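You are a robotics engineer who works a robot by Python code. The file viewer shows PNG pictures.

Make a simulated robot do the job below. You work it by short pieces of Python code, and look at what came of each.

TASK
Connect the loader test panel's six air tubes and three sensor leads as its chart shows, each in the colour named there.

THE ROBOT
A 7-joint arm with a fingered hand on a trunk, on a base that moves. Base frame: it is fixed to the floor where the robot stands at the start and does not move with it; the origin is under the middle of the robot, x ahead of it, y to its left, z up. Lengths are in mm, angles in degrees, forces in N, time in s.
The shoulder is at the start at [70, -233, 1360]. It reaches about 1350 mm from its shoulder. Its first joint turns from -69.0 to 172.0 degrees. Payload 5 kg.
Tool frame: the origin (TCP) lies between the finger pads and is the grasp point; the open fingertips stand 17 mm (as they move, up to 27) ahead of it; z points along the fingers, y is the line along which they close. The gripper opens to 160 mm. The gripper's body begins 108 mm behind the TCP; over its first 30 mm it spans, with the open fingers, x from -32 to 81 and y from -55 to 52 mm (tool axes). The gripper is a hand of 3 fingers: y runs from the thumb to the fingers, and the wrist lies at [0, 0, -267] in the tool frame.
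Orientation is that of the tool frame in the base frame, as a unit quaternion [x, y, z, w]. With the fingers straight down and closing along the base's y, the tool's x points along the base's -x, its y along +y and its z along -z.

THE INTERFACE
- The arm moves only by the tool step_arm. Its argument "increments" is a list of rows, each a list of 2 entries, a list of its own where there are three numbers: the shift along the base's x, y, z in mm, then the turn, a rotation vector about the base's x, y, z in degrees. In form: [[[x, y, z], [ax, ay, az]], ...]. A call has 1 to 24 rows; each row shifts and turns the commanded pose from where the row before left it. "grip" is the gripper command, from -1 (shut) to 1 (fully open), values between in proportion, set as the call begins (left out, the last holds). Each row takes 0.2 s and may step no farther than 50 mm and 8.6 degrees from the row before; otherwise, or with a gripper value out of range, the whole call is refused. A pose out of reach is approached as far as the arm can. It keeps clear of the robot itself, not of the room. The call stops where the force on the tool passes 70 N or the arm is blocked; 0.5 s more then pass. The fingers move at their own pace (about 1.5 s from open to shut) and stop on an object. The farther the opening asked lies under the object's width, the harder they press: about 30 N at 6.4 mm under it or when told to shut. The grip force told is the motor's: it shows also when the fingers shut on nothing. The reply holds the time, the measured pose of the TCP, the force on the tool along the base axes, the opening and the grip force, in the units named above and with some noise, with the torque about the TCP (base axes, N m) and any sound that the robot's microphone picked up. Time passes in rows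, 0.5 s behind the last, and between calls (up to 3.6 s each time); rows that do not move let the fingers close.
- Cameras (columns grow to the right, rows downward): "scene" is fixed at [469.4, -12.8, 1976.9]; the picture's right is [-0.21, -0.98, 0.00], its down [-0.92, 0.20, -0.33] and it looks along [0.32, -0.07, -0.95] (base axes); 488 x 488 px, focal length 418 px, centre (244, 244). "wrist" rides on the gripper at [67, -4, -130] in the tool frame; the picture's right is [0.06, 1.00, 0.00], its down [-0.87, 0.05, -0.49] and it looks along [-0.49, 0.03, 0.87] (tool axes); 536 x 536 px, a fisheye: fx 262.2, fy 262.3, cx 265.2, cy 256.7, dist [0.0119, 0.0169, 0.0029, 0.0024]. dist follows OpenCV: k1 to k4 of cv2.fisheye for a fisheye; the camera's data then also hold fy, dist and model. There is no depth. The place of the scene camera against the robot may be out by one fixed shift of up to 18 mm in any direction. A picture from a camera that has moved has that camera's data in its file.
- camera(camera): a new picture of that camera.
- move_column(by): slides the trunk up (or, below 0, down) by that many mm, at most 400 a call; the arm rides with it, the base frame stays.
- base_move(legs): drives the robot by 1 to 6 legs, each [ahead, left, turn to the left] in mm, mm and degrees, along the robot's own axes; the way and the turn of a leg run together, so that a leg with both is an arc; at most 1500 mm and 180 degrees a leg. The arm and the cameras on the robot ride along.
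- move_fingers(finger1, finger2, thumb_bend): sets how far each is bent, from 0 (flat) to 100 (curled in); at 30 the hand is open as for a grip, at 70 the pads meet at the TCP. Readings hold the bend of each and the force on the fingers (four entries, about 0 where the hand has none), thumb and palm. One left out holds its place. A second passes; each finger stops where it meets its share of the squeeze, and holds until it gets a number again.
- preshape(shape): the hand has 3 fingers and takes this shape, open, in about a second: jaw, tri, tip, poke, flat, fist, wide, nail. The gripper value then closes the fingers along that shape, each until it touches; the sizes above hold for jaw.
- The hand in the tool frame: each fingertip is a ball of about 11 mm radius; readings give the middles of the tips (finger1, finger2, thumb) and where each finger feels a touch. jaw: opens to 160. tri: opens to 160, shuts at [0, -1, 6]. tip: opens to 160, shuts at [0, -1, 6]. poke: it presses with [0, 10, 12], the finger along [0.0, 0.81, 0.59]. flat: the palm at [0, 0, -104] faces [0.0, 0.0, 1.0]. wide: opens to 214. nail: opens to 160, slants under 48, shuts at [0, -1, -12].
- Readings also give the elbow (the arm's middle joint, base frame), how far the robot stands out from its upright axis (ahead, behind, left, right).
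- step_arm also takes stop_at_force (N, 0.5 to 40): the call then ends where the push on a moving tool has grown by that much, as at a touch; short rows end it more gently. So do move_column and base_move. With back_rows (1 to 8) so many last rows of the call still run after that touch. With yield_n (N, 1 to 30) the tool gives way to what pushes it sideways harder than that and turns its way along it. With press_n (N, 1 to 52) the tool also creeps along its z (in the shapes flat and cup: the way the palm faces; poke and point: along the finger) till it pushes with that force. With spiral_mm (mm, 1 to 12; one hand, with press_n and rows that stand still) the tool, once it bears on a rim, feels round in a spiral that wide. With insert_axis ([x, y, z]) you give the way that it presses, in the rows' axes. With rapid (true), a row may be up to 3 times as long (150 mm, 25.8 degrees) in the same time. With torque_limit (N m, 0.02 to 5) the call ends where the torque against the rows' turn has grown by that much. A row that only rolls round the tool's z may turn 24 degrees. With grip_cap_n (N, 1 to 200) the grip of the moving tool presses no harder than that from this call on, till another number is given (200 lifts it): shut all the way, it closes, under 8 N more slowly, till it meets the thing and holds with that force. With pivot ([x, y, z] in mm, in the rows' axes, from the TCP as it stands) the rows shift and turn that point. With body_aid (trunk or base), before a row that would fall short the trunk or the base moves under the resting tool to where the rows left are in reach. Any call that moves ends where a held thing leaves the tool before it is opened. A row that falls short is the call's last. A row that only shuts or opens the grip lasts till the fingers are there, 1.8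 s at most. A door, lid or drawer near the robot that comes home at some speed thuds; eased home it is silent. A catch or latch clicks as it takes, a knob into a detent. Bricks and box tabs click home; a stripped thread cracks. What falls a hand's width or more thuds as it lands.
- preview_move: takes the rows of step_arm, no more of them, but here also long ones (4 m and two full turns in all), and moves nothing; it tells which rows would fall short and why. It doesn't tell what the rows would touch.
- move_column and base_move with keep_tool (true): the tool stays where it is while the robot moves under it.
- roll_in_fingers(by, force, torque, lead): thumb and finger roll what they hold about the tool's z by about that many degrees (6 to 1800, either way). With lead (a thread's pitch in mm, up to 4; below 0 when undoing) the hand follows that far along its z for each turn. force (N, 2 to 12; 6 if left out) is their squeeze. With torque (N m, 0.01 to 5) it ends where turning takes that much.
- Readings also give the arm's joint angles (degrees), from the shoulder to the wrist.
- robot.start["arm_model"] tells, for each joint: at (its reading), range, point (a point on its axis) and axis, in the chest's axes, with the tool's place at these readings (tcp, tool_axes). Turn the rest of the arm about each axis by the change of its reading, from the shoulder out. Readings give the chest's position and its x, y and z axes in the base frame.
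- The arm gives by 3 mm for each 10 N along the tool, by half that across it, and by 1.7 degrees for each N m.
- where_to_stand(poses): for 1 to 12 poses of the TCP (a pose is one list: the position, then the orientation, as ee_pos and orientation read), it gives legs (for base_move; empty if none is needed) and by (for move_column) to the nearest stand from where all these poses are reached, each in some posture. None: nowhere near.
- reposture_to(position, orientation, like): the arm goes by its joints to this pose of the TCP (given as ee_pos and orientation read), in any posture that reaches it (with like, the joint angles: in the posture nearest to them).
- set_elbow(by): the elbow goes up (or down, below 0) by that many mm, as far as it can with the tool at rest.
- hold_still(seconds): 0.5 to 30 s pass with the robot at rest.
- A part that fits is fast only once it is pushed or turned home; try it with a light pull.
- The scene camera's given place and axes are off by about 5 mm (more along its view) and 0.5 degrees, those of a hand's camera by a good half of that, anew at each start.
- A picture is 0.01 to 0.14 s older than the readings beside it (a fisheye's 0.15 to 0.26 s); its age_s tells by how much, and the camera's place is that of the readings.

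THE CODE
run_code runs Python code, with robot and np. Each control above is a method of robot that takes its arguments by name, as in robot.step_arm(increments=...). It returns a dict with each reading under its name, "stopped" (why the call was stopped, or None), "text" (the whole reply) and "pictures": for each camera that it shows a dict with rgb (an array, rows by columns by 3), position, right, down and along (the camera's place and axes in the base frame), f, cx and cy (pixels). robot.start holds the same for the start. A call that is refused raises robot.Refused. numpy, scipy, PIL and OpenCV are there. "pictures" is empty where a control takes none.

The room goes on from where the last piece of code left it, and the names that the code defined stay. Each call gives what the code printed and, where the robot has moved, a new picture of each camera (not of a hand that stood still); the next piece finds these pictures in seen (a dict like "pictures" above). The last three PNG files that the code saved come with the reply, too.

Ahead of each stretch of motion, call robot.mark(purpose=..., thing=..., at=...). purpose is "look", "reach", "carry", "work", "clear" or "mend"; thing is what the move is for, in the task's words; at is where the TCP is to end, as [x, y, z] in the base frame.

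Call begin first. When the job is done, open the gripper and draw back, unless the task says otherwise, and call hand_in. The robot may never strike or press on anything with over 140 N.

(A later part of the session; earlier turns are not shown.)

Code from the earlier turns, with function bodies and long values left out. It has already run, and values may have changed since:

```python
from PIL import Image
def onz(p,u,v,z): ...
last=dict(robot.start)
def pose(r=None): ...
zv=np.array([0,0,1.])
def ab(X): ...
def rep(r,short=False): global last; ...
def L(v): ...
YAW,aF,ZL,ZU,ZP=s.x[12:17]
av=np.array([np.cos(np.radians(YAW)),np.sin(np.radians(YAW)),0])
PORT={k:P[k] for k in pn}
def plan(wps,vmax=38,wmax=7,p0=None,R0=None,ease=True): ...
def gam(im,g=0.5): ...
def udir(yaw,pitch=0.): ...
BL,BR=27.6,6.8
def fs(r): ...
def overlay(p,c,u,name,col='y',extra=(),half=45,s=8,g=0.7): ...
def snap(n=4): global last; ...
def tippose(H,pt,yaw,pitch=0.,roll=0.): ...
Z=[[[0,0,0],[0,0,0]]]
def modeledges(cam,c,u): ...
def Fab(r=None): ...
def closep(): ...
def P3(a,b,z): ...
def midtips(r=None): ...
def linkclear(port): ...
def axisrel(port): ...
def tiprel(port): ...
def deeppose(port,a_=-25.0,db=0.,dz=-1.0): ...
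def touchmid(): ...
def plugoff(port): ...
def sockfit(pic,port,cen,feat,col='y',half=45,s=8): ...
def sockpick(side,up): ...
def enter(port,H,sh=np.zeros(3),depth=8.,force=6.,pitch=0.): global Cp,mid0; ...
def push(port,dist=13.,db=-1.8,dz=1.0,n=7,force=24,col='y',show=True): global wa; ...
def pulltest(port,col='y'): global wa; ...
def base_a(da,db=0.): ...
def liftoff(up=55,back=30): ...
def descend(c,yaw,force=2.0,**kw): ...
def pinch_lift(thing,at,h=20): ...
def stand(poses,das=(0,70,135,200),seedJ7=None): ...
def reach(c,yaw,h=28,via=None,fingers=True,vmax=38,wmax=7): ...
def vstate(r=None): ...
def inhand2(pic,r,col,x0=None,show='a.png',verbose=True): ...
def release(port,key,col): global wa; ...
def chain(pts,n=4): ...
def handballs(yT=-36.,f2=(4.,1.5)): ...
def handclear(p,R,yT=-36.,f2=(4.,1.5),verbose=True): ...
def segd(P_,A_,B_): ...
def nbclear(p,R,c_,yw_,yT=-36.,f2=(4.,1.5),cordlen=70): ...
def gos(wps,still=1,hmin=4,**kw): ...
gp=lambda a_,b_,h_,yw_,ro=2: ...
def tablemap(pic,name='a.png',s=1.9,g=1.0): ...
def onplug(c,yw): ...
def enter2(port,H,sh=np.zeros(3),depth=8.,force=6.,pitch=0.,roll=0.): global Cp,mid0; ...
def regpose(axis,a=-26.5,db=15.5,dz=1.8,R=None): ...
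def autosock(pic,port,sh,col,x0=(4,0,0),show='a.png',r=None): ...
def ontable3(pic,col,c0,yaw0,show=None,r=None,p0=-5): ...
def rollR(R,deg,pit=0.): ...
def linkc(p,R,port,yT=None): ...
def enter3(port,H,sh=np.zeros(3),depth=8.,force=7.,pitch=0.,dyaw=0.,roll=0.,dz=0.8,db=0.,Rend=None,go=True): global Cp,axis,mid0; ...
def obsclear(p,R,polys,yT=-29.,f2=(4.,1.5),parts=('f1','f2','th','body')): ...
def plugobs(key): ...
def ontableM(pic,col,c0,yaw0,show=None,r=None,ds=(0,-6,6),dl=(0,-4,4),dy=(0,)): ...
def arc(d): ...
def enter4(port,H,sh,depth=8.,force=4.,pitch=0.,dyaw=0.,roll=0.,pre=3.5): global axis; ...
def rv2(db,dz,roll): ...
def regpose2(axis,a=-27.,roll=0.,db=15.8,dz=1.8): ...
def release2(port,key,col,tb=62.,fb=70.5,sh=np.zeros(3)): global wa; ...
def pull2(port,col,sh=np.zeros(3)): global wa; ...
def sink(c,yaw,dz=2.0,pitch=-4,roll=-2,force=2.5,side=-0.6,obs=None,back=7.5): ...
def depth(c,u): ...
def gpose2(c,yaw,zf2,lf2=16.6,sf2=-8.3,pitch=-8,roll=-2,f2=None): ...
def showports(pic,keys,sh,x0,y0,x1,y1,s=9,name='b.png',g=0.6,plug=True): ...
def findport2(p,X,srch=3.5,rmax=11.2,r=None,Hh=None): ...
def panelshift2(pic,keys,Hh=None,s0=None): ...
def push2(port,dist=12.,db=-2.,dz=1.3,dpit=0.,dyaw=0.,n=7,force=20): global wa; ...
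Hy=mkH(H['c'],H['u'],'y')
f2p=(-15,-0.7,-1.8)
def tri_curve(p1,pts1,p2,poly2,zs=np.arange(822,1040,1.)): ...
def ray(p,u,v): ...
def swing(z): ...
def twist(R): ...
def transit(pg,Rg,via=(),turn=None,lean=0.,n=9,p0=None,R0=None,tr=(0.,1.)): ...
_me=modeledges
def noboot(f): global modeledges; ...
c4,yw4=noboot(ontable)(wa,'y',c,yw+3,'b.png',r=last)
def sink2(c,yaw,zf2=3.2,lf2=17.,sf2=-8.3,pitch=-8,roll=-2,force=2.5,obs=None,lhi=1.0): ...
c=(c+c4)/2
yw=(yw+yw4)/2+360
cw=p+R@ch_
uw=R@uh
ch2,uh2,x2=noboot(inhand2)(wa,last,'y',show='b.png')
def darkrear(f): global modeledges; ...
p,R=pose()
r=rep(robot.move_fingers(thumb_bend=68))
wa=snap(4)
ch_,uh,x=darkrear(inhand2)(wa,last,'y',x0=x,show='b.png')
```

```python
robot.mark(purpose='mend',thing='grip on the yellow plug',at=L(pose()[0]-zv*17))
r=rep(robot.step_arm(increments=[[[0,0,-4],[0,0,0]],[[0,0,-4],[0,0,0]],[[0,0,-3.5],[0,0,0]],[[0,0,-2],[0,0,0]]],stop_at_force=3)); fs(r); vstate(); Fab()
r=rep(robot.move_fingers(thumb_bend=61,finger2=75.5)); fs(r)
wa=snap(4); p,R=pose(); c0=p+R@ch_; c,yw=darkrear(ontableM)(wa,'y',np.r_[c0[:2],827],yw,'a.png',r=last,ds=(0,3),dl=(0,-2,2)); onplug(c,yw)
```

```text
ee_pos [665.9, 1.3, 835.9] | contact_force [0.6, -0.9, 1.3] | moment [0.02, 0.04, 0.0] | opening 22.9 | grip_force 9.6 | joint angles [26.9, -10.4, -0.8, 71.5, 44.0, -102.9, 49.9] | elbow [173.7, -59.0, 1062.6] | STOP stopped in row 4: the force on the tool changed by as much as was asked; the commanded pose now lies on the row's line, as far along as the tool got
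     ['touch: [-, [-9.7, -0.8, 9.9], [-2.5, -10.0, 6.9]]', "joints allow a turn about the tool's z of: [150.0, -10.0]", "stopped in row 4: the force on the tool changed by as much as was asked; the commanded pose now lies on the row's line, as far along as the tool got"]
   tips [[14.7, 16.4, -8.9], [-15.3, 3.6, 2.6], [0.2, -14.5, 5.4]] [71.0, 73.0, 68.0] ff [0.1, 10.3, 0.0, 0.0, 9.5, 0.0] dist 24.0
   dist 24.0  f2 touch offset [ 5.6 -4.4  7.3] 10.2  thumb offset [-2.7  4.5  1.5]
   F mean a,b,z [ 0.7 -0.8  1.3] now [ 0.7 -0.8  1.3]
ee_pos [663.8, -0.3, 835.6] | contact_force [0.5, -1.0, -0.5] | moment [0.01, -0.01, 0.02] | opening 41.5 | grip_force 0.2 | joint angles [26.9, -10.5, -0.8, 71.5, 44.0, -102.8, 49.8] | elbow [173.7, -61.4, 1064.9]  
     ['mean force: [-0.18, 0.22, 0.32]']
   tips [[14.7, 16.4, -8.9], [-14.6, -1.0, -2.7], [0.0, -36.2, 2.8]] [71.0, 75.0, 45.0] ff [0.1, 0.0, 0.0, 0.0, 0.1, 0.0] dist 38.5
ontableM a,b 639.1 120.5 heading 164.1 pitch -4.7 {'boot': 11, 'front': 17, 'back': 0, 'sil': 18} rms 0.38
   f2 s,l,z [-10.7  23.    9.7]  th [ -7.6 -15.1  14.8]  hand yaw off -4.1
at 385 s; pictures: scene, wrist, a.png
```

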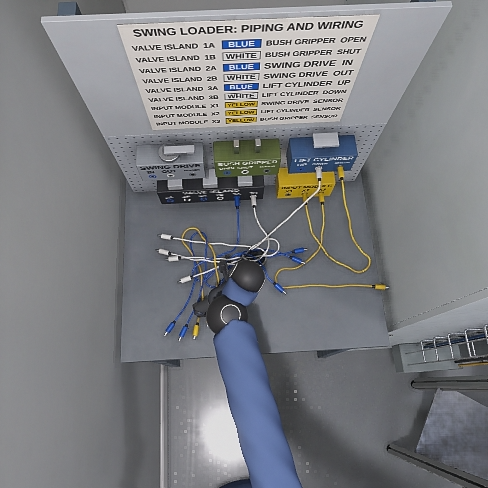

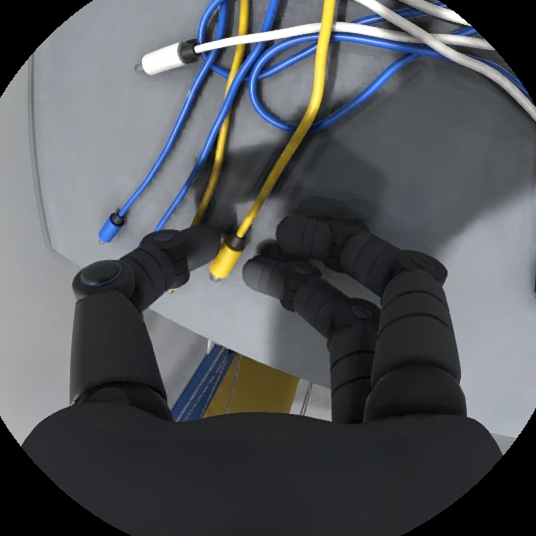

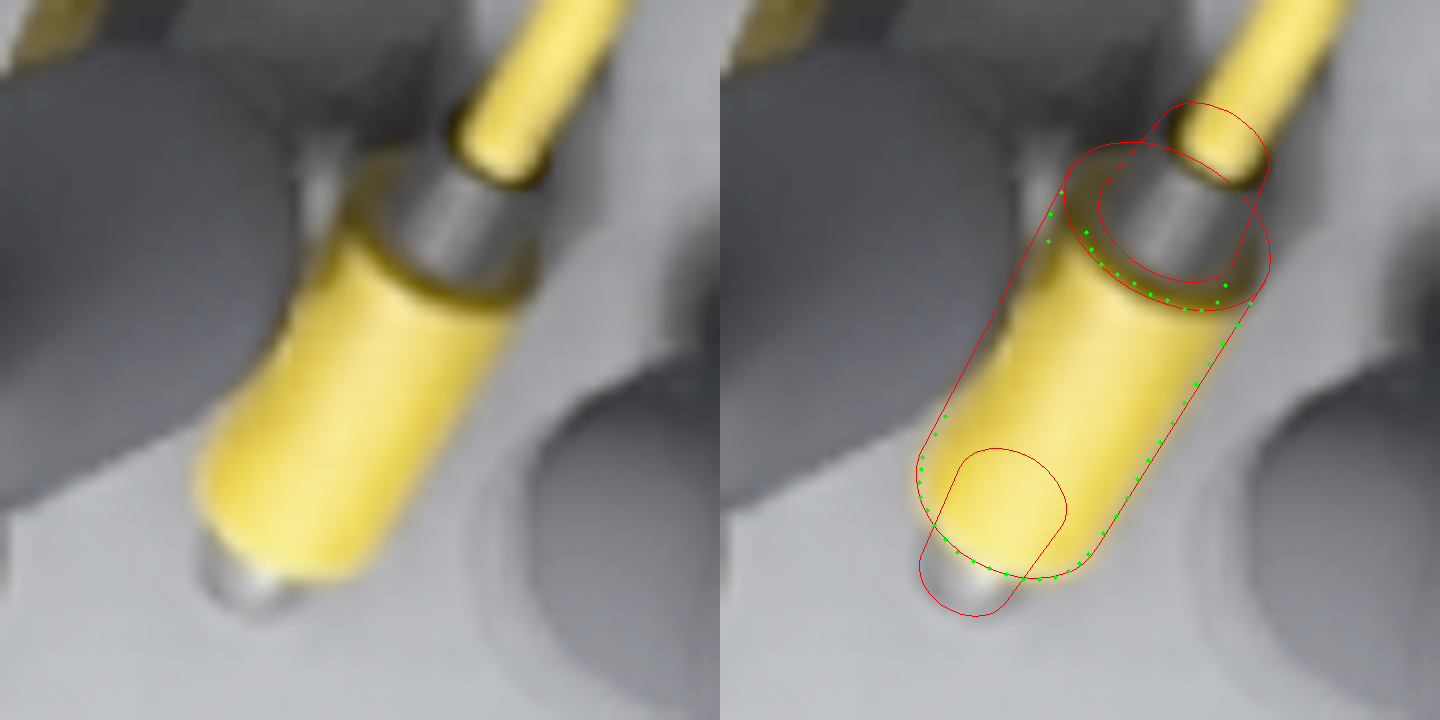

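```python
r=robot.camera(camera='wrist'); print(r['text']); print([k for k in r.keys()])
wa=snap(3); Image.fromarray(gam(wa['rgb'],0.6)[150:400,60:460]).resize((1400,875),Image.BICUBIC).save('c.png')
```

```text
taken
['stopped', 'text', 'taken', 'pictures']
at 385 s; pictures: c.png
```

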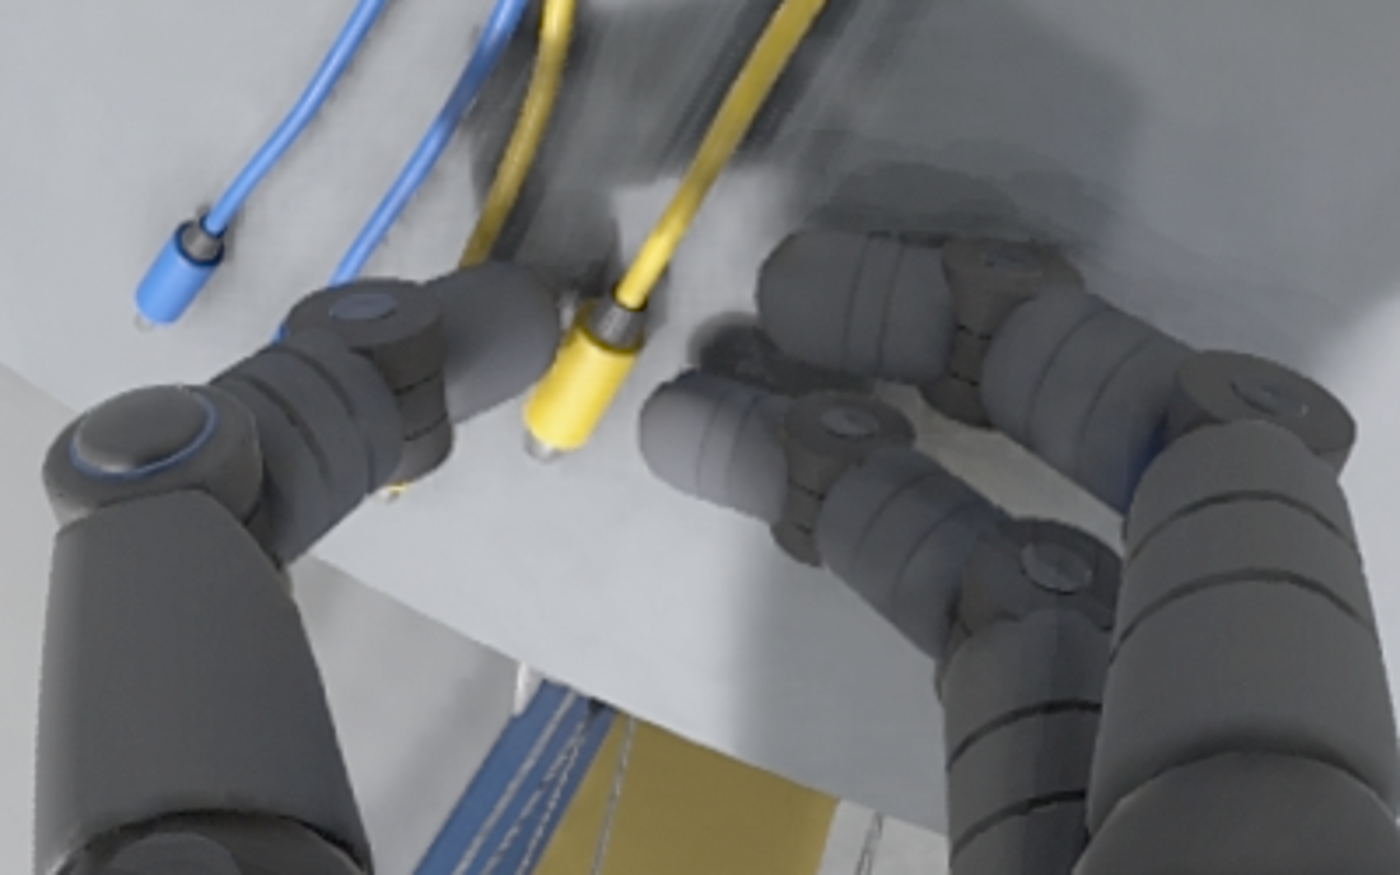

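```python
ps_=gpose2(c,yw,9,17.5,sf2=-7.0)
rows,X,Q=plan([ps_],vmax=3.5,wmax=2.5,ease=False)
r=rep(robot.step_arm(increments=rows,stop_at_force=3)); fs(r)
r=rep(robot.move_fingers(thumb_bend=60.3)); fs(r)
wa=snap(4); c,yw=darkrear(ontableM)(wa,'y',c,yw,'a.png',r=last,ds=(0,),dl=(0,-2,2)); onplug(c,yw)
```

```text
ee_pos [662.9, 8.5, 833.9] | contact_force [-0.1, -0.5, 0.2] | moment [0.0, 0.0, -0.01] | opening 41.4 | grip_force 0.2 | joint angles [27.2, -10.3, -1.7, 70.6, 42.5, -103.5, 48.6] | elbow [177.1, -61.4, 1067.5]  
     ["joints allow a turn about the tool's z of: [150.0, -20.0]"]
   tips [[14.7, 16.4, -8.9], [-15.2, -0.1, -1.2], [0.0, -36.2, 2.8]] [71.0, 75.0, 56.0] ff [0.0, 0.1, 0.1, 0.0, 0.0, 0.1] dist 39.4
ee_pos [663.2, 8.9, 834.4] | contact_force [0.1, -0.4, -0.4] | moment [-0.01, 0.0, 0.0] | opening 38.1 | grip_force 0.0 | joint angles [27.3, -10.3, -1.6, 70.6, 42.5, -103.6, 48.6] | elbow [178.5, -55.9, 1067.8]  
     ['mean force: [0.09, 0.07, 0.13]']
   tips [[14.7, 16.4, -8.9], [-15.2, -0.1, -1.2], [0.1, -31.8, 5.1]] [71.0, 75.0, 60.0] ff [0.0, 0.0, 0.1, 0.0, 0.0, 0.0] dist 35.8
ontableM a,b 639.5 120.5 heading 163.5 pitch -5.4 {'boot': 13, 'front': 17, 'back': 0, 'sil': 18} rms 0.42
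   f2 s,l,z [-7.8 18.8  8.1]  th [ -4.1 -16.6  11.2]  hand yaw off 0.2
at 387 s; pictures: scene, wrist, a.png
```

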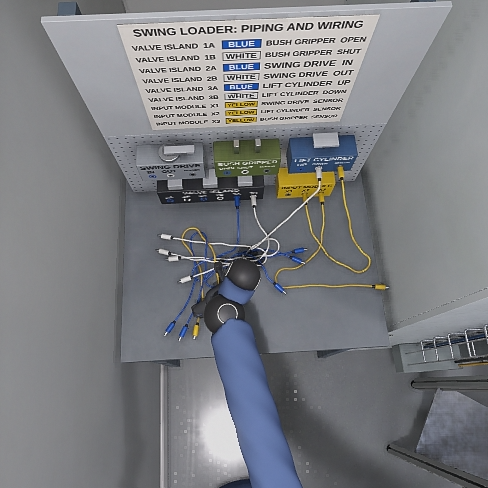

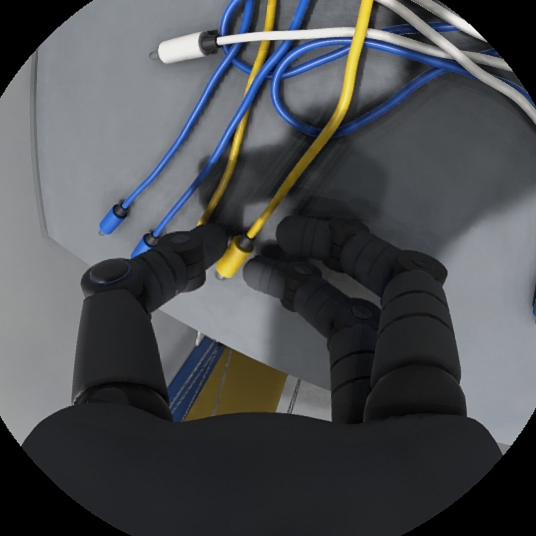

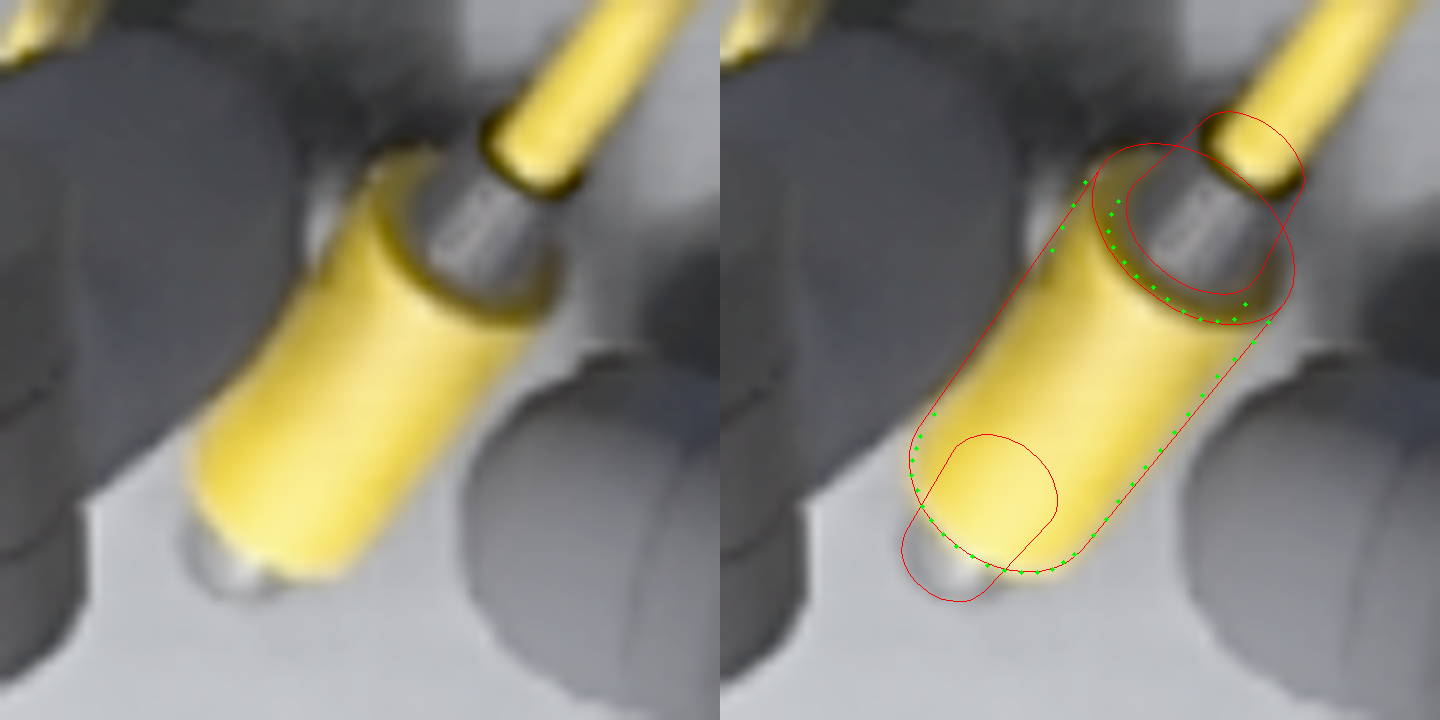

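```python
robot.mark(purpose='reach',thing='yellow sensor lead for X1',at=L(gpose2(c,yw,2.2,17,sf2=-7.0,roll=0)[0]))
rows,X,Q=plan([gpose2(c,yw,4.5,17.3,sf2=-7.0,roll=-0.5),gpose2(c,yw,2.0,17.,sf2=-7.0,roll=0)],vmax=2.2,wmax=2,ease=False)
r=rep(robot.step_arm(increments=rows+Z,stop_at_force=2.5)); fs(r); onplug(c,yw); Fab()
r=rep(robot.move_fingers(thumb_bend=64.5)); fs(r); vstate(); Fab(); onplug(c,yw)
wa=snap(4); ch_,uh,x=darkrear(inhand2)(wa,last,'y'); depth(ch_,uh)
```

```text
ee_pos [663.2, 8.2, 827.9] | contact_force [1.1, 0.5, 0.8] | moment [0.04, 0.0, -0.01] | opening 37.2 | grip_force 0.7 | joint angles [27.7, -9.5, -4.1, 69.3, 42.9, -103.3, 50.4] | elbow [181.1, -64.5, 1066.3] | STOP stopped in row 5: the force on the tool changed by as much as was asked; the commanded pose now lies on the row's line, as far along as the tool got
     ['touch: [-, [-13.2, -0.8, 5.9], [-0.8, -26.6, 8.6]]', "joints allow a turn about the tool's z of: [150.0, -40.0]", "stopped in row 5: the force on the tool changed by as much as was asked; the commanded pose now lies on the row's line, as far along as the tool got"]
   tips [[14.7, 16.4, -8.9], [-15.2, -0.1, -1.2], [0.3, -30.9, 4.5]] [71.0, 75.0, 60.0] ff [0.0, 1.1, 0.0, 0.0, 0.6, 0.1] dist 34.9
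   f2 s,l,z [-6.2 18.1  2.8]  th [ -3.4 -16.7   4.8]  hand yaw off 0.2
   F mean a,b,z [1.  0.7 0.8] now [1.  0.7 0.8]
ee_pos [663.8, 8.9, 831.8] | contact_force [-1.2, -2.1, 6.7] | moment [0.21, -0.01, 0.03] | opening 33.5 | grip_force 12.9 | joint angles [27.8, -9.6, -3.8, 69.4, 42.8, -103.6, 50.2] | elbow [181.8, -63.5, 1069.0]  
     ['mean force: [-0.73, 0.8, 6.03]', 'touch: [-, [-11.6, -6.5, 2.8], [0.0, -22.8, 12.7]]']
   tips [[14.7, 16.4, -8.9], [-14.9, -1.1, -1.3], [0.0, -25.8, 7.2]] [71.0, 75.0, 65.0] ff [0.1, 9.7, 0.0, 0.0, 16.8, 0.0] dist 30.1
   dist 30.1  f2 touch offset [ 3.3 -5.4  4.1] 7.5  thumb offset [0.  3.  5.5]
   F mean a,b,z [-0.8  0.7  6. ] now [-0.9 -2.3  6.7]
   f2 s,l,z [-6.2 16.3  7.1]  th [ -5.3 -13.6   5. ]  hand yaw off 0.4
inhand c [-13.36 -14.96   9.41] phi,tilt [30.31 15.56] sd [1.32 0.23 2.01 0.52 0.95] dT 16.1 d2 15.5 dM 3.6 s_T -20.2 s_2 -22.1 tip [-33.99 -27.02  16.07] {'boot': 12, 'front': 17, 'back': 0, 'sil': 5} rms 0.35
   plug below line of balls 4.9; thumb->plug dz_tool 0.5
at 390 s; pictures: scene, wrist, a.png
```

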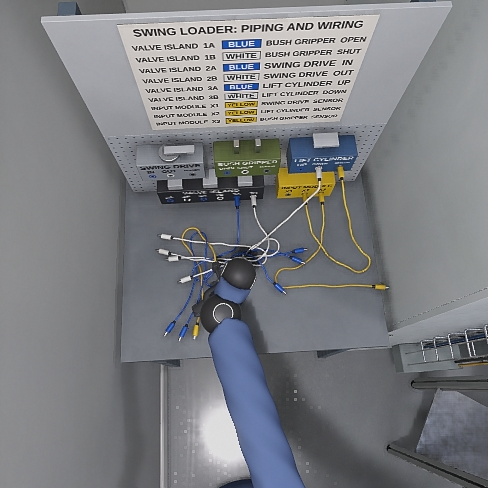

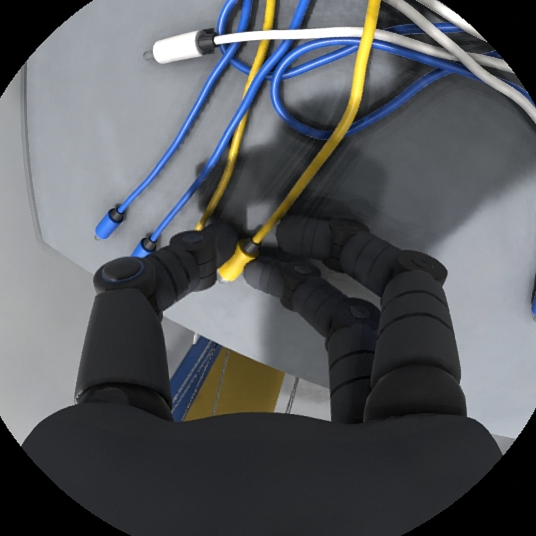

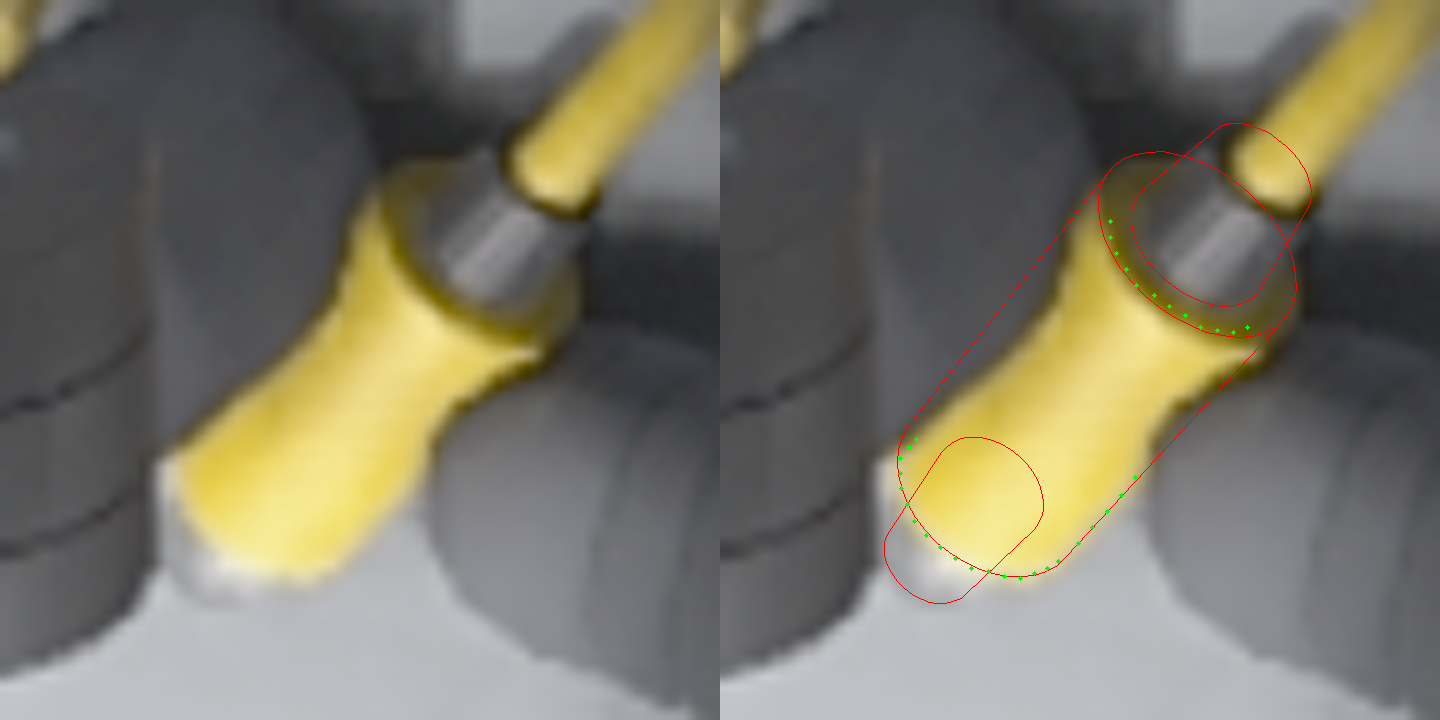

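```python
robot.mark(purpose='carry',thing='yellow sensor lead to X1',at=L(tippose(Hy,PORT['X1']+av*11,YAW,3,-15)[0]))
r=rep(robot.step_arm(increments=[[[0,0,4],[0,0,0]],[[0,0,6],[0,0,0]],[[0,0,6],[0,0,0]]])); fs(r); vstate()
wa=snap(4); ch_,uh,x=darkrear(inhand2)(wa,last,'y',x0=x,show='a.png'); depth(ch_,uh)
```

```text
ee_pos [664.1, 9.8, 845.1] | contact_force [0.1, 1.1, -0.8] | moment [-0.02, 0.03, 0.01] | opening 30.0 | grip_force 5.3 | joint angles [27.7, -8.7, -5.8, 71.0, 43.2, -105.3, 51.4] | elbow [181.5, -71.9, 1063.0]  
     ['touch: [-, [-10.2, -3.4, 9.3], [-3.7, -14.6, 9.6]]', "joints allow a turn about the tool's z of: [150.0, -50.0]"]
   tips [[14.7, 16.4, -8.9], [-14.5, 2.2, 2.8], [0.2, -23.0, 5.8]] [71.0, 74.0, 66.0] ff [0.1, 5.6, 0.0, 0.0, 5.0, 0.0] dist 29.3
   dist 29.3  f2 touch offset [ 4.3 -5.6  6.5] 9.6  thumb offset [-3.9  8.4  3.8]
inhand c [-11.06 -11.54  11.62] phi,tilt [30.83 19.68] sd [0.73 0.16 1.19 0.65 0.64] dT 16.2 d2 15.2 dM 0.4 s_T -19.3 s_2 -20.6 tip [-31.12 -23.51  19.97] {'boot': 12, 'front': 12, 'back': 0, 'sil': 6} rms 0.53
   plug below line of balls 5.6; thumb->plug dz_tool 4.0
at 391 s; pictures: scene, wrist, a.png
```

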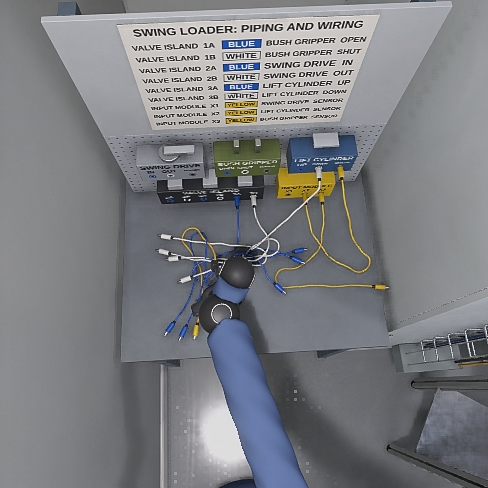

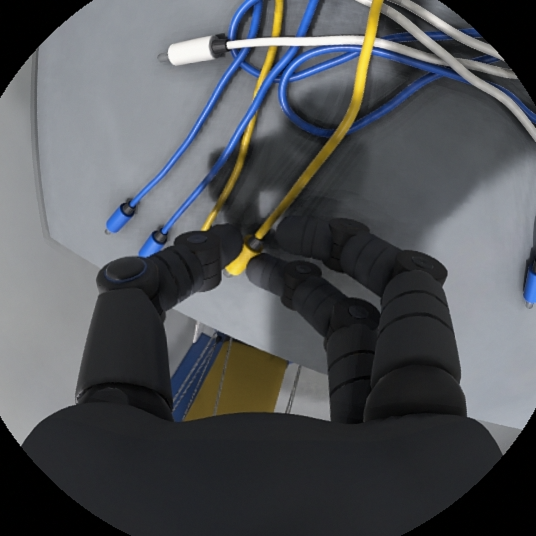

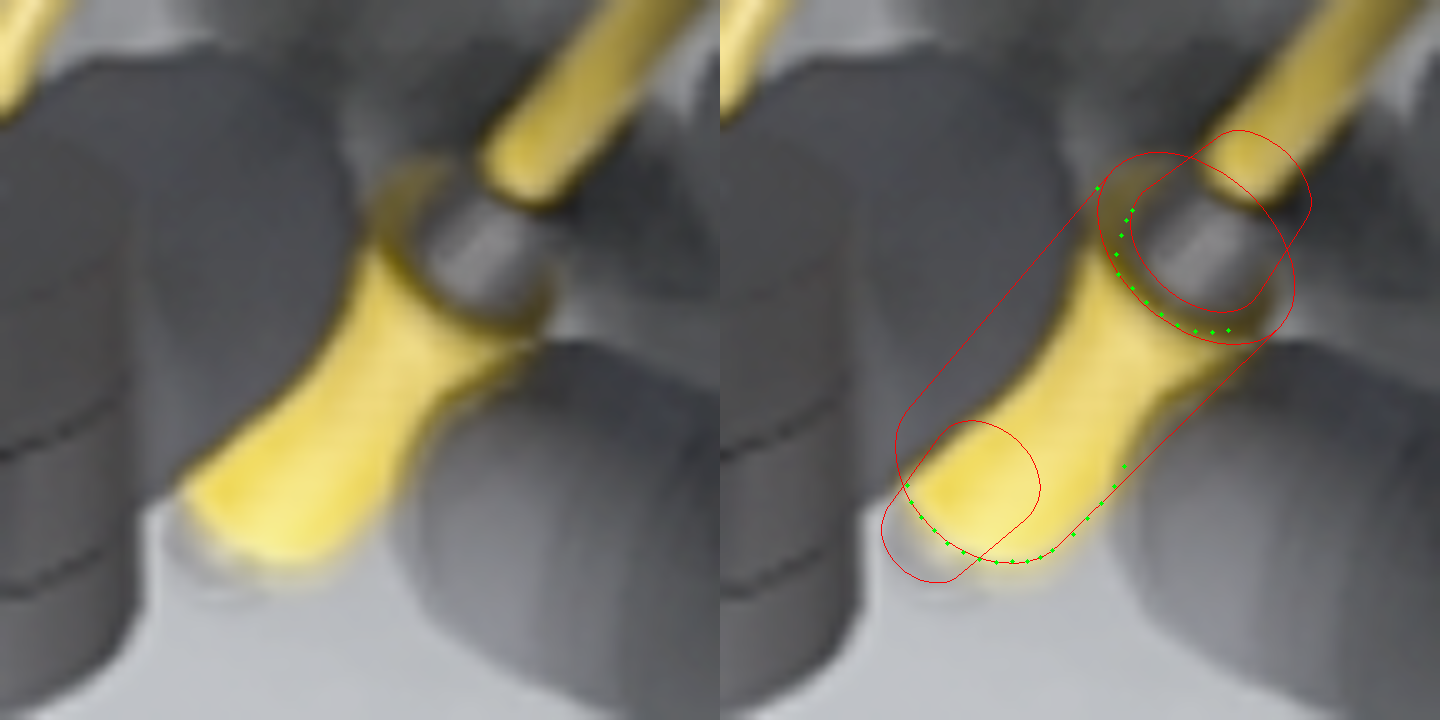

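```python
r=rep(robot.move_fingers(thumb_bend=64.5,finger2=80)); fs(r); vstate()
wa=snap(1); ch_,uh,x=darkrear(inhand2)(wa,last,'y',x0=x,show='a.png'); depth(ch_,uh)
```

```text
ee_pos [664.1, 9.9, 845.0] | contact_force [0.5, -0.3, -0.4] | moment [-0.01, -0.01, 0.04] | opening 33.2 | grip_force 3.6 | joint angles [27.8, -8.7, -5.7, 71.0, 43.2, -105.4, 51.4] | elbow [181.5, -71.9, 1063.0]  
     ['mean force: [0.07, 0.15, 0.02]', 'touch: [-, [-9.3, -5.3, 6.9], [-3.1, -16.6, 7.6]]']
   tips [[14.7, 16.4, -8.9], [-14.8, 1.3, -2.4], [-0.7, -27.5, 5.2]] [71.0, 75.0, 63.0] ff [0.0, 3.9, 0.0, 0.1, 3.8, 0.1] dist 33.0
   dist 33.0  f2 touch offset [ 5.5 -6.6  9.3] 12.7  thumb offset [-2.4 10.9  2.4]
inhand c [-12.87 -14.04  11.5 ] phi,tilt [22.31 19.88] sd [1.32 0.18 2.03 0.62 0.84] dT 17.5 d2 19.0 dM 1.5 s_T -21.7 s_2 -22.3 tip [-34.44 -22.9   19.94] {'boot': 12, 'front': 17, 'back': 0, 'sil': 15} rms 0.43
   plug below line of balls 7.8; thumb->plug dz_tool 3.6
at 393 s; pictures: scene, wrist, a.png
```

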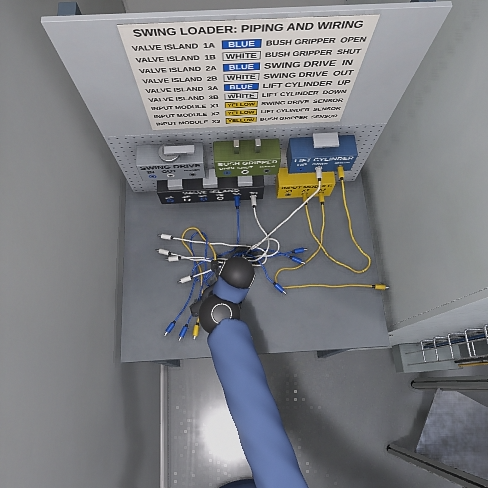

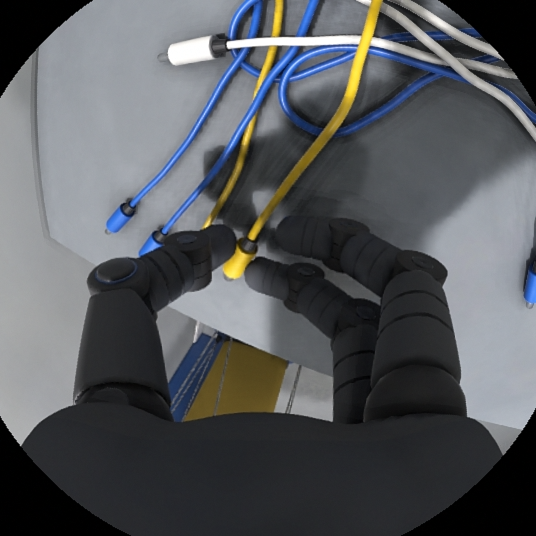

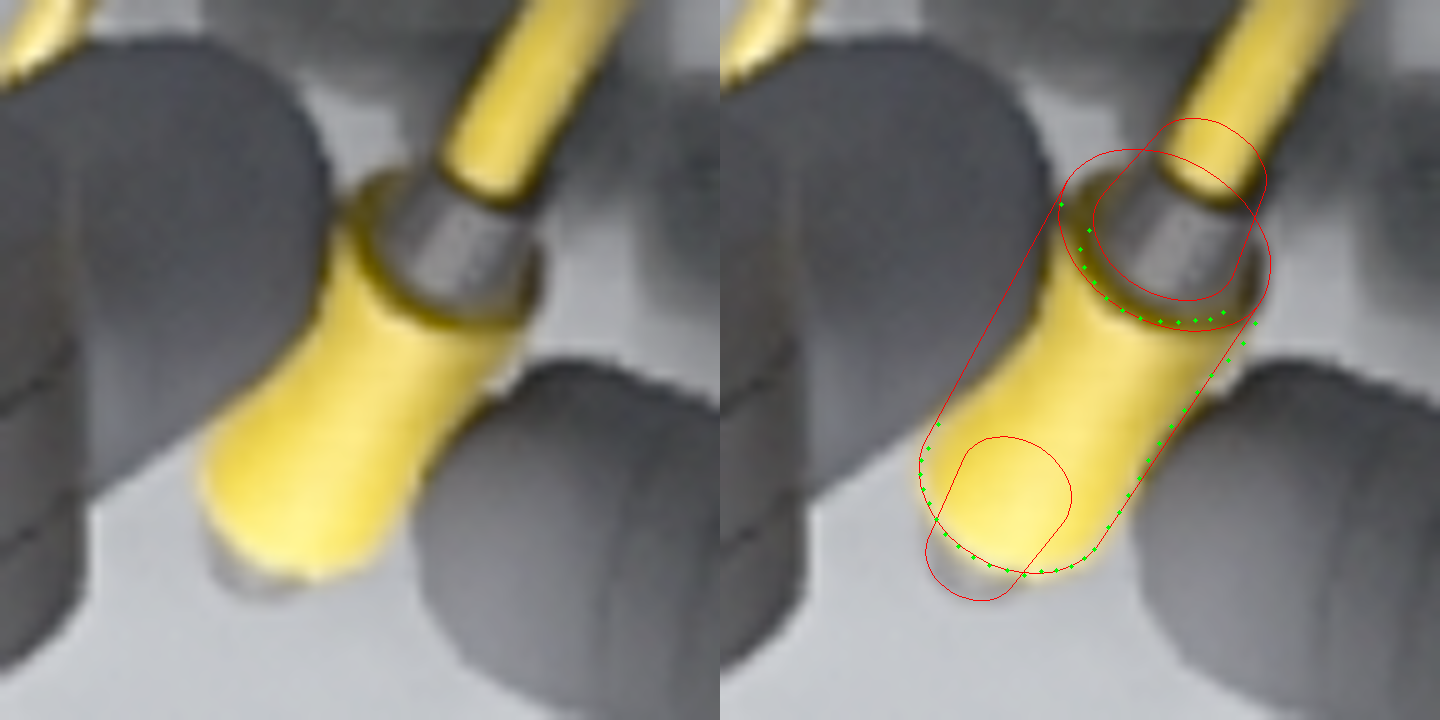

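```python
r=rep(robot.move_fingers(thumb_bend=65.5,finger2=80)); fs(r); vstate()
wa=snap(1); ch_,uh,x=darkrear(inhand2)(wa,last,'y',x0=x,show='a.png'); depth(ch_,uh)
```

```text
ee_pos [664.1, 9.9, 845.0] | contact_force [0.5, -0.6, 0.1] | moment [0.05, -0.03, -0.01] | opening 27.5 | grip_force 0.0 | joint angles [27.8, -8.7, -5.7, 71.0, 43.2, -105.4, 51.4] | elbow [181.5, -71.9, 1063.0]  
     ['mean force: [0.1, 0.28, -0.05]']
   tips [[14.7, 16.4, -8.9], [-15.2, -13.3, -14.0], [0.4, -21.0, 3.6]] [71.0, 83.0, 39.0] ff [0.0, 0.1, 0.1, 0.0, 0.0, 0.0] dist 24.7
   no touch on finger2
Traceback (most recent call last):
  File "code267", line 2, in <module>
    wa=snap(1); ch_,uh,x=darkrear(inhand2)(wa,last,'y',x0=x,show='a.png'); depth(ch_,uh)
                         ~~~~~~~~~~~~~~~~~^^^^^^^^^^^^^^^^^^^^^^^^^^^^^^^
  File "code260", line 5, in g
    try: return f(*a,**k)
                ~^^^^^^^^
  File "code135", line 3, in inhand2
    t=r['touch']; tm=(np.array(t[1],float)+np.array(t[2],float))/2
      ~^^^^^^^^^
KeyError: 'touch'
at 394 s; pictures: scene, wrist
```

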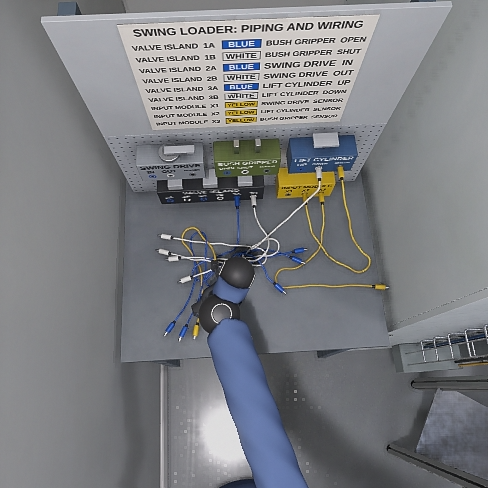

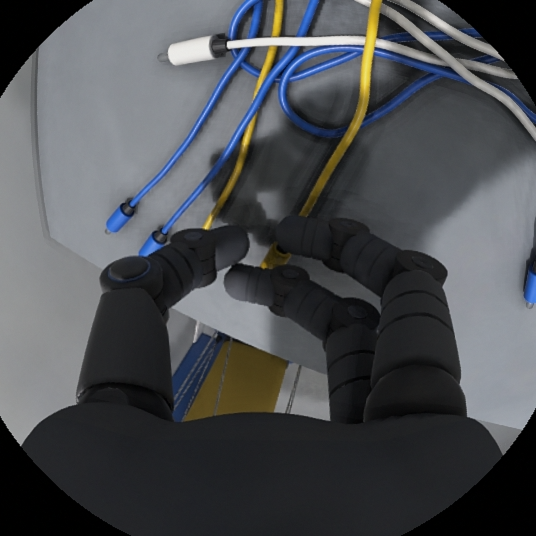

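```python
import linecache
wa=snap(2); c0=onz(wa,274,258,829); c0[2]=827; print(ab(c0)); onplug(c0,yw)
robot.mark(purpose='mend',thing='yellow plug that slipped out',at=L(gpose2(c0,yw,3.2,17,f2=f2p)[0]))
r=gos([gpose2(c0,yw,24,18,f2=f2p)],still=0,vmax=8)
r=rep(robot.move_fingers(thumb_bend=60.3,finger2=75.5)); fs(r)
wa=snap(4); c,yw=darkrear(ontableM)(wa,'y',c0,yw,'a.png',r=last); onplug(c,yw)
```

```text
(np.float64(641.2010481400772), np.float64(99.26274835162536))
   f2 s,l,z [  6.9 -11.3  35.1]  th [  0.5 -29.3  19.4]  hand yaw off 0.3
sim end q [  28.   -9.   -1.   72.   42. -106.   48.] min margin 9 min clear 186 rows 6
   hand clear start 202 min 205 end 221
ee_pos [664.5, -16.1, 849.3] | contact_force [1.3, 0.0, -0.3] | moment [-0.01, -0.01, -0.02] | opening 24.0 | grip_force 0.1 | joint angles [27.2, -8.7, -1.8, 72.6, 42.4, -105.7, 48.5] | elbow [178.5, -75.0, 1062.7]  
     ["joints allow a turn about the tool's z of: [150.0, -40.0]"]
ee_pos [664.5, -16.1, 849.2] | contact_force [-0.6, 1.0, 0.9] | moment [0.0, -0.01, 0.0] | opening 27.6 | grip_force 0.1 | joint angles [27.2, -8.7, -1.9, 72.6, 42.4, -105.7, 48.6] | elbow [178.5, -75.0, 1062.7]  
     ['mean force: [-0.15, 0.12, -0.1]']
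   tips [[14.7, 16.4, -8.9], [-15.0, -3.0, -4.0], [-0.1, -23.2, -1.9]] [71.0, 77.0, 61.0] ff [0.1, 0.1, 0.0, 0.0, 0.0, 0.1] dist 25.2
ontableM a,b 637.2 99.9 heading 161.3 pitch 0.6 {'boot': 8, 'front': 6, 'back': 0, 'sil': 13} rms 0.64
   f2 s,l,z [-13.9  17.   25.7]  th [-15.4  -7.8  29.3]  hand yaw off 2.1
at 397 s; pictures: scene, wrist, a.png
```

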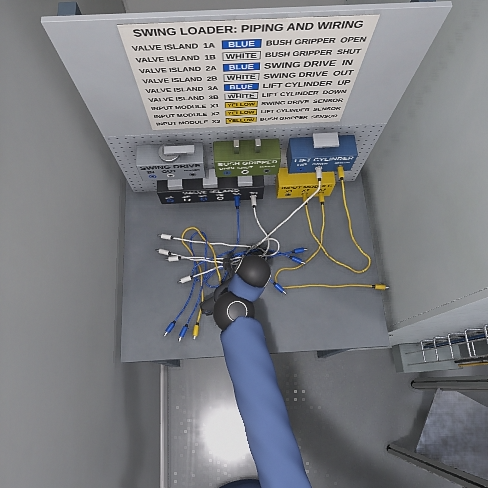

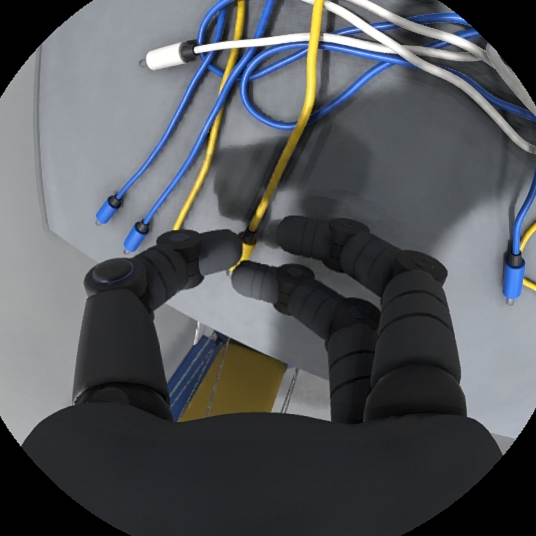

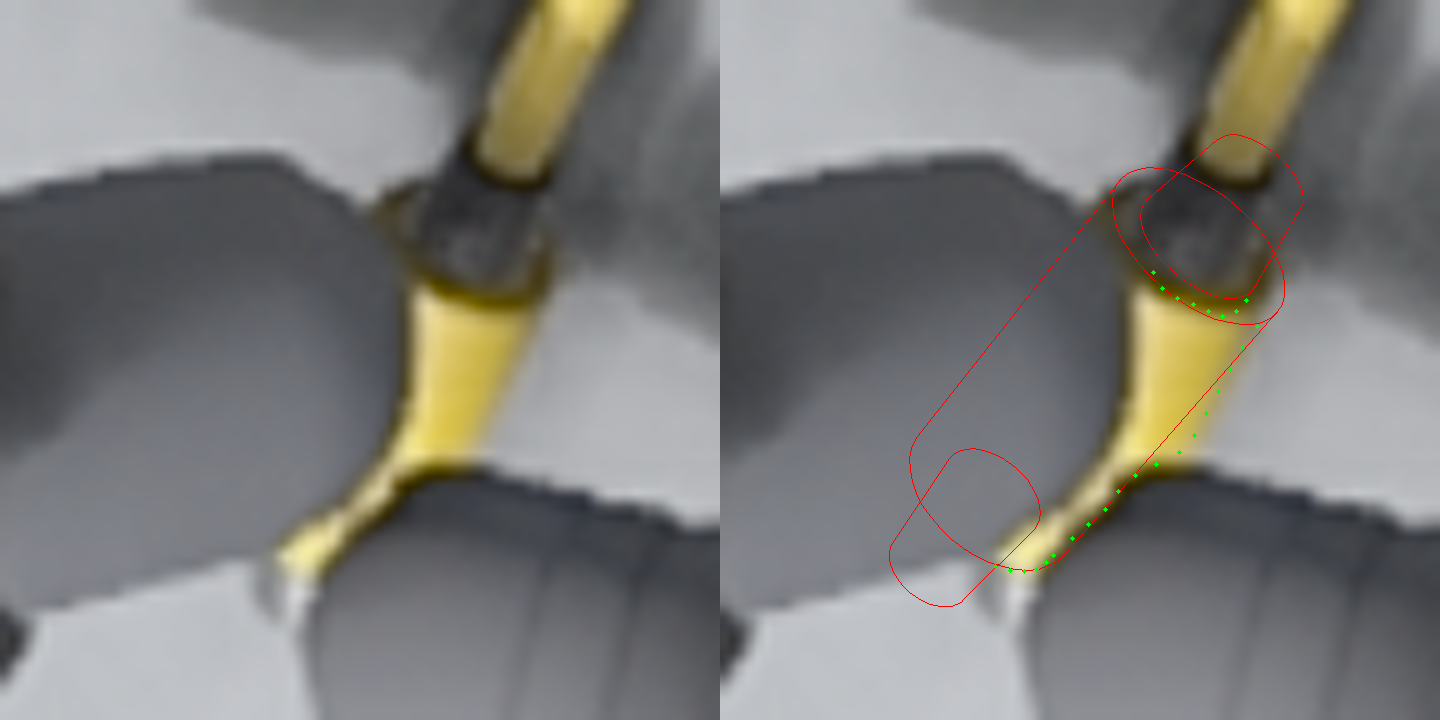

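```python
r=rep(robot.move_fingers(thumb_bend=59.5,finger2=75.5)); fs(r)
wa=snap(4); c,yw=darkrear(ontableM)(wa,'y',c0,yw+8,'a.png',r=last,dy=(0,8)); onplug(c,yw)
```

```text
ee_pos [664.5, -16.1, 849.2] | contact_force [0.2, 0.0, -0.5] | moment [-0.04, -0.01, 0.02] | opening 29.2 | grip_force 0.0 | joint angles [27.2, -8.7, -1.9, 72.6, 42.4, -105.7, 48.6] | elbow [178.5, -75.0, 1062.7]  
     ['mean force: [0.02, -0.1, 0.04]']
   tips [[14.7, 16.4, -8.9], [-15.1, -1.2, -1.7], [-0.2, -24.3, -2.2]] [71.0, 75.0, 60.0] ff [0.1, 0.1, 0.2, 0.0, 0.0, 0.1] dist 27.5
ontableM a,b 637.9 98.1 heading 171.3 pitch -3.5 {'boot': 12, 'front': 11, 'back': 0, 'sil': 14} rms 0.34
   f2 s,l,z [-9.9 18.5 23.1]  th [-15.1  -7.6  30. ]  hand yaw off -7.9
at 398 s; pictures: scene, wrist, a.png
```

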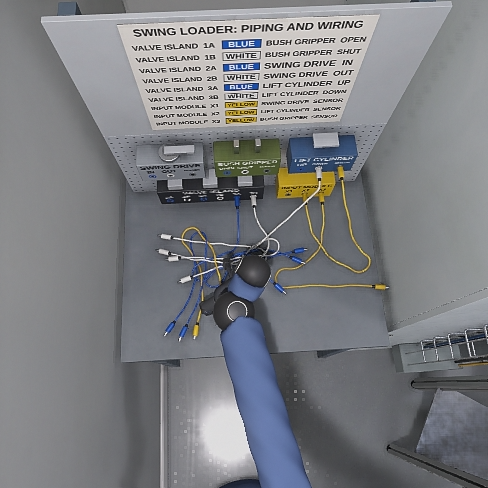

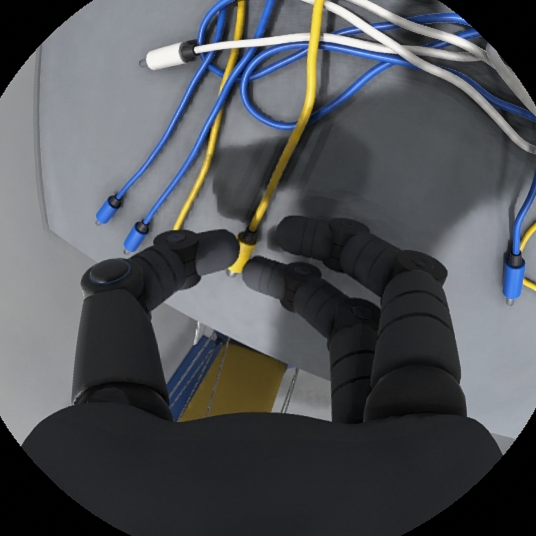

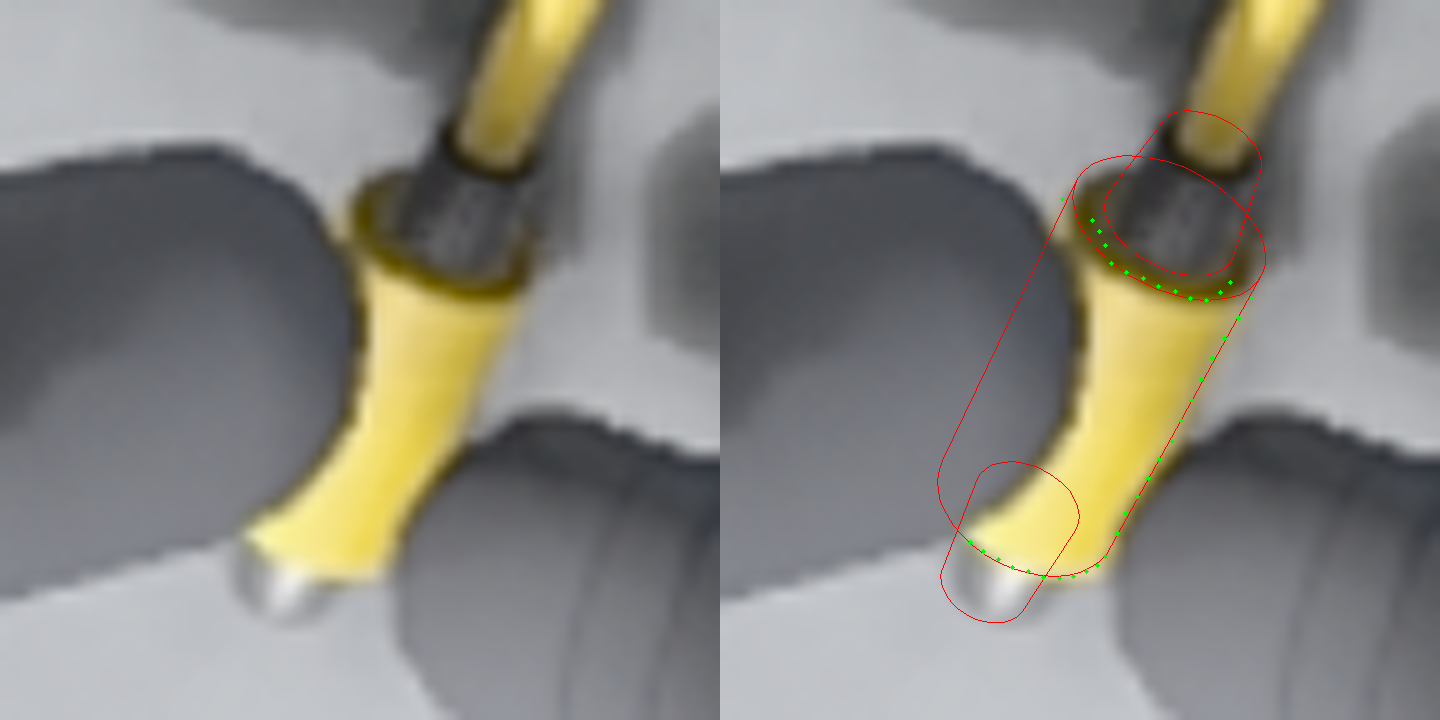

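```python
r=rep(robot.move_fingers(thumb_bend=60.8)); fs(r); onplug(c,yw)
```

```text
ee_pos [664.5, -16.1, 849.2] | contact_force [0.5, -0.2, -0.1] | moment [0.01, -0.01, -0.01] | opening 27.8 | grip_force 0.0 | joint angles [27.2, -8.7, -1.9, 72.6, 42.4, -105.7, 48.6] | elbow [178.5, -75.0, 1062.7]  
     ['mean force: [-0.1, -0.34, -0.09]']
   tips [[14.7, 16.4, -8.9], [-15.1, -1.2, -1.7], [1.0, -22.4, -2.2]] [71.0, 75.0, 61.0] ff [0.0, 0.0, 0.0, 0.0, 0.0, 0.0] dist 26.6
   f2 s,l,z [-9.9 18.5 24.6]  th [-16.9  -6.4  31. ]  hand yaw off -8.0
at 398 s; pictures: scene, wrist
```

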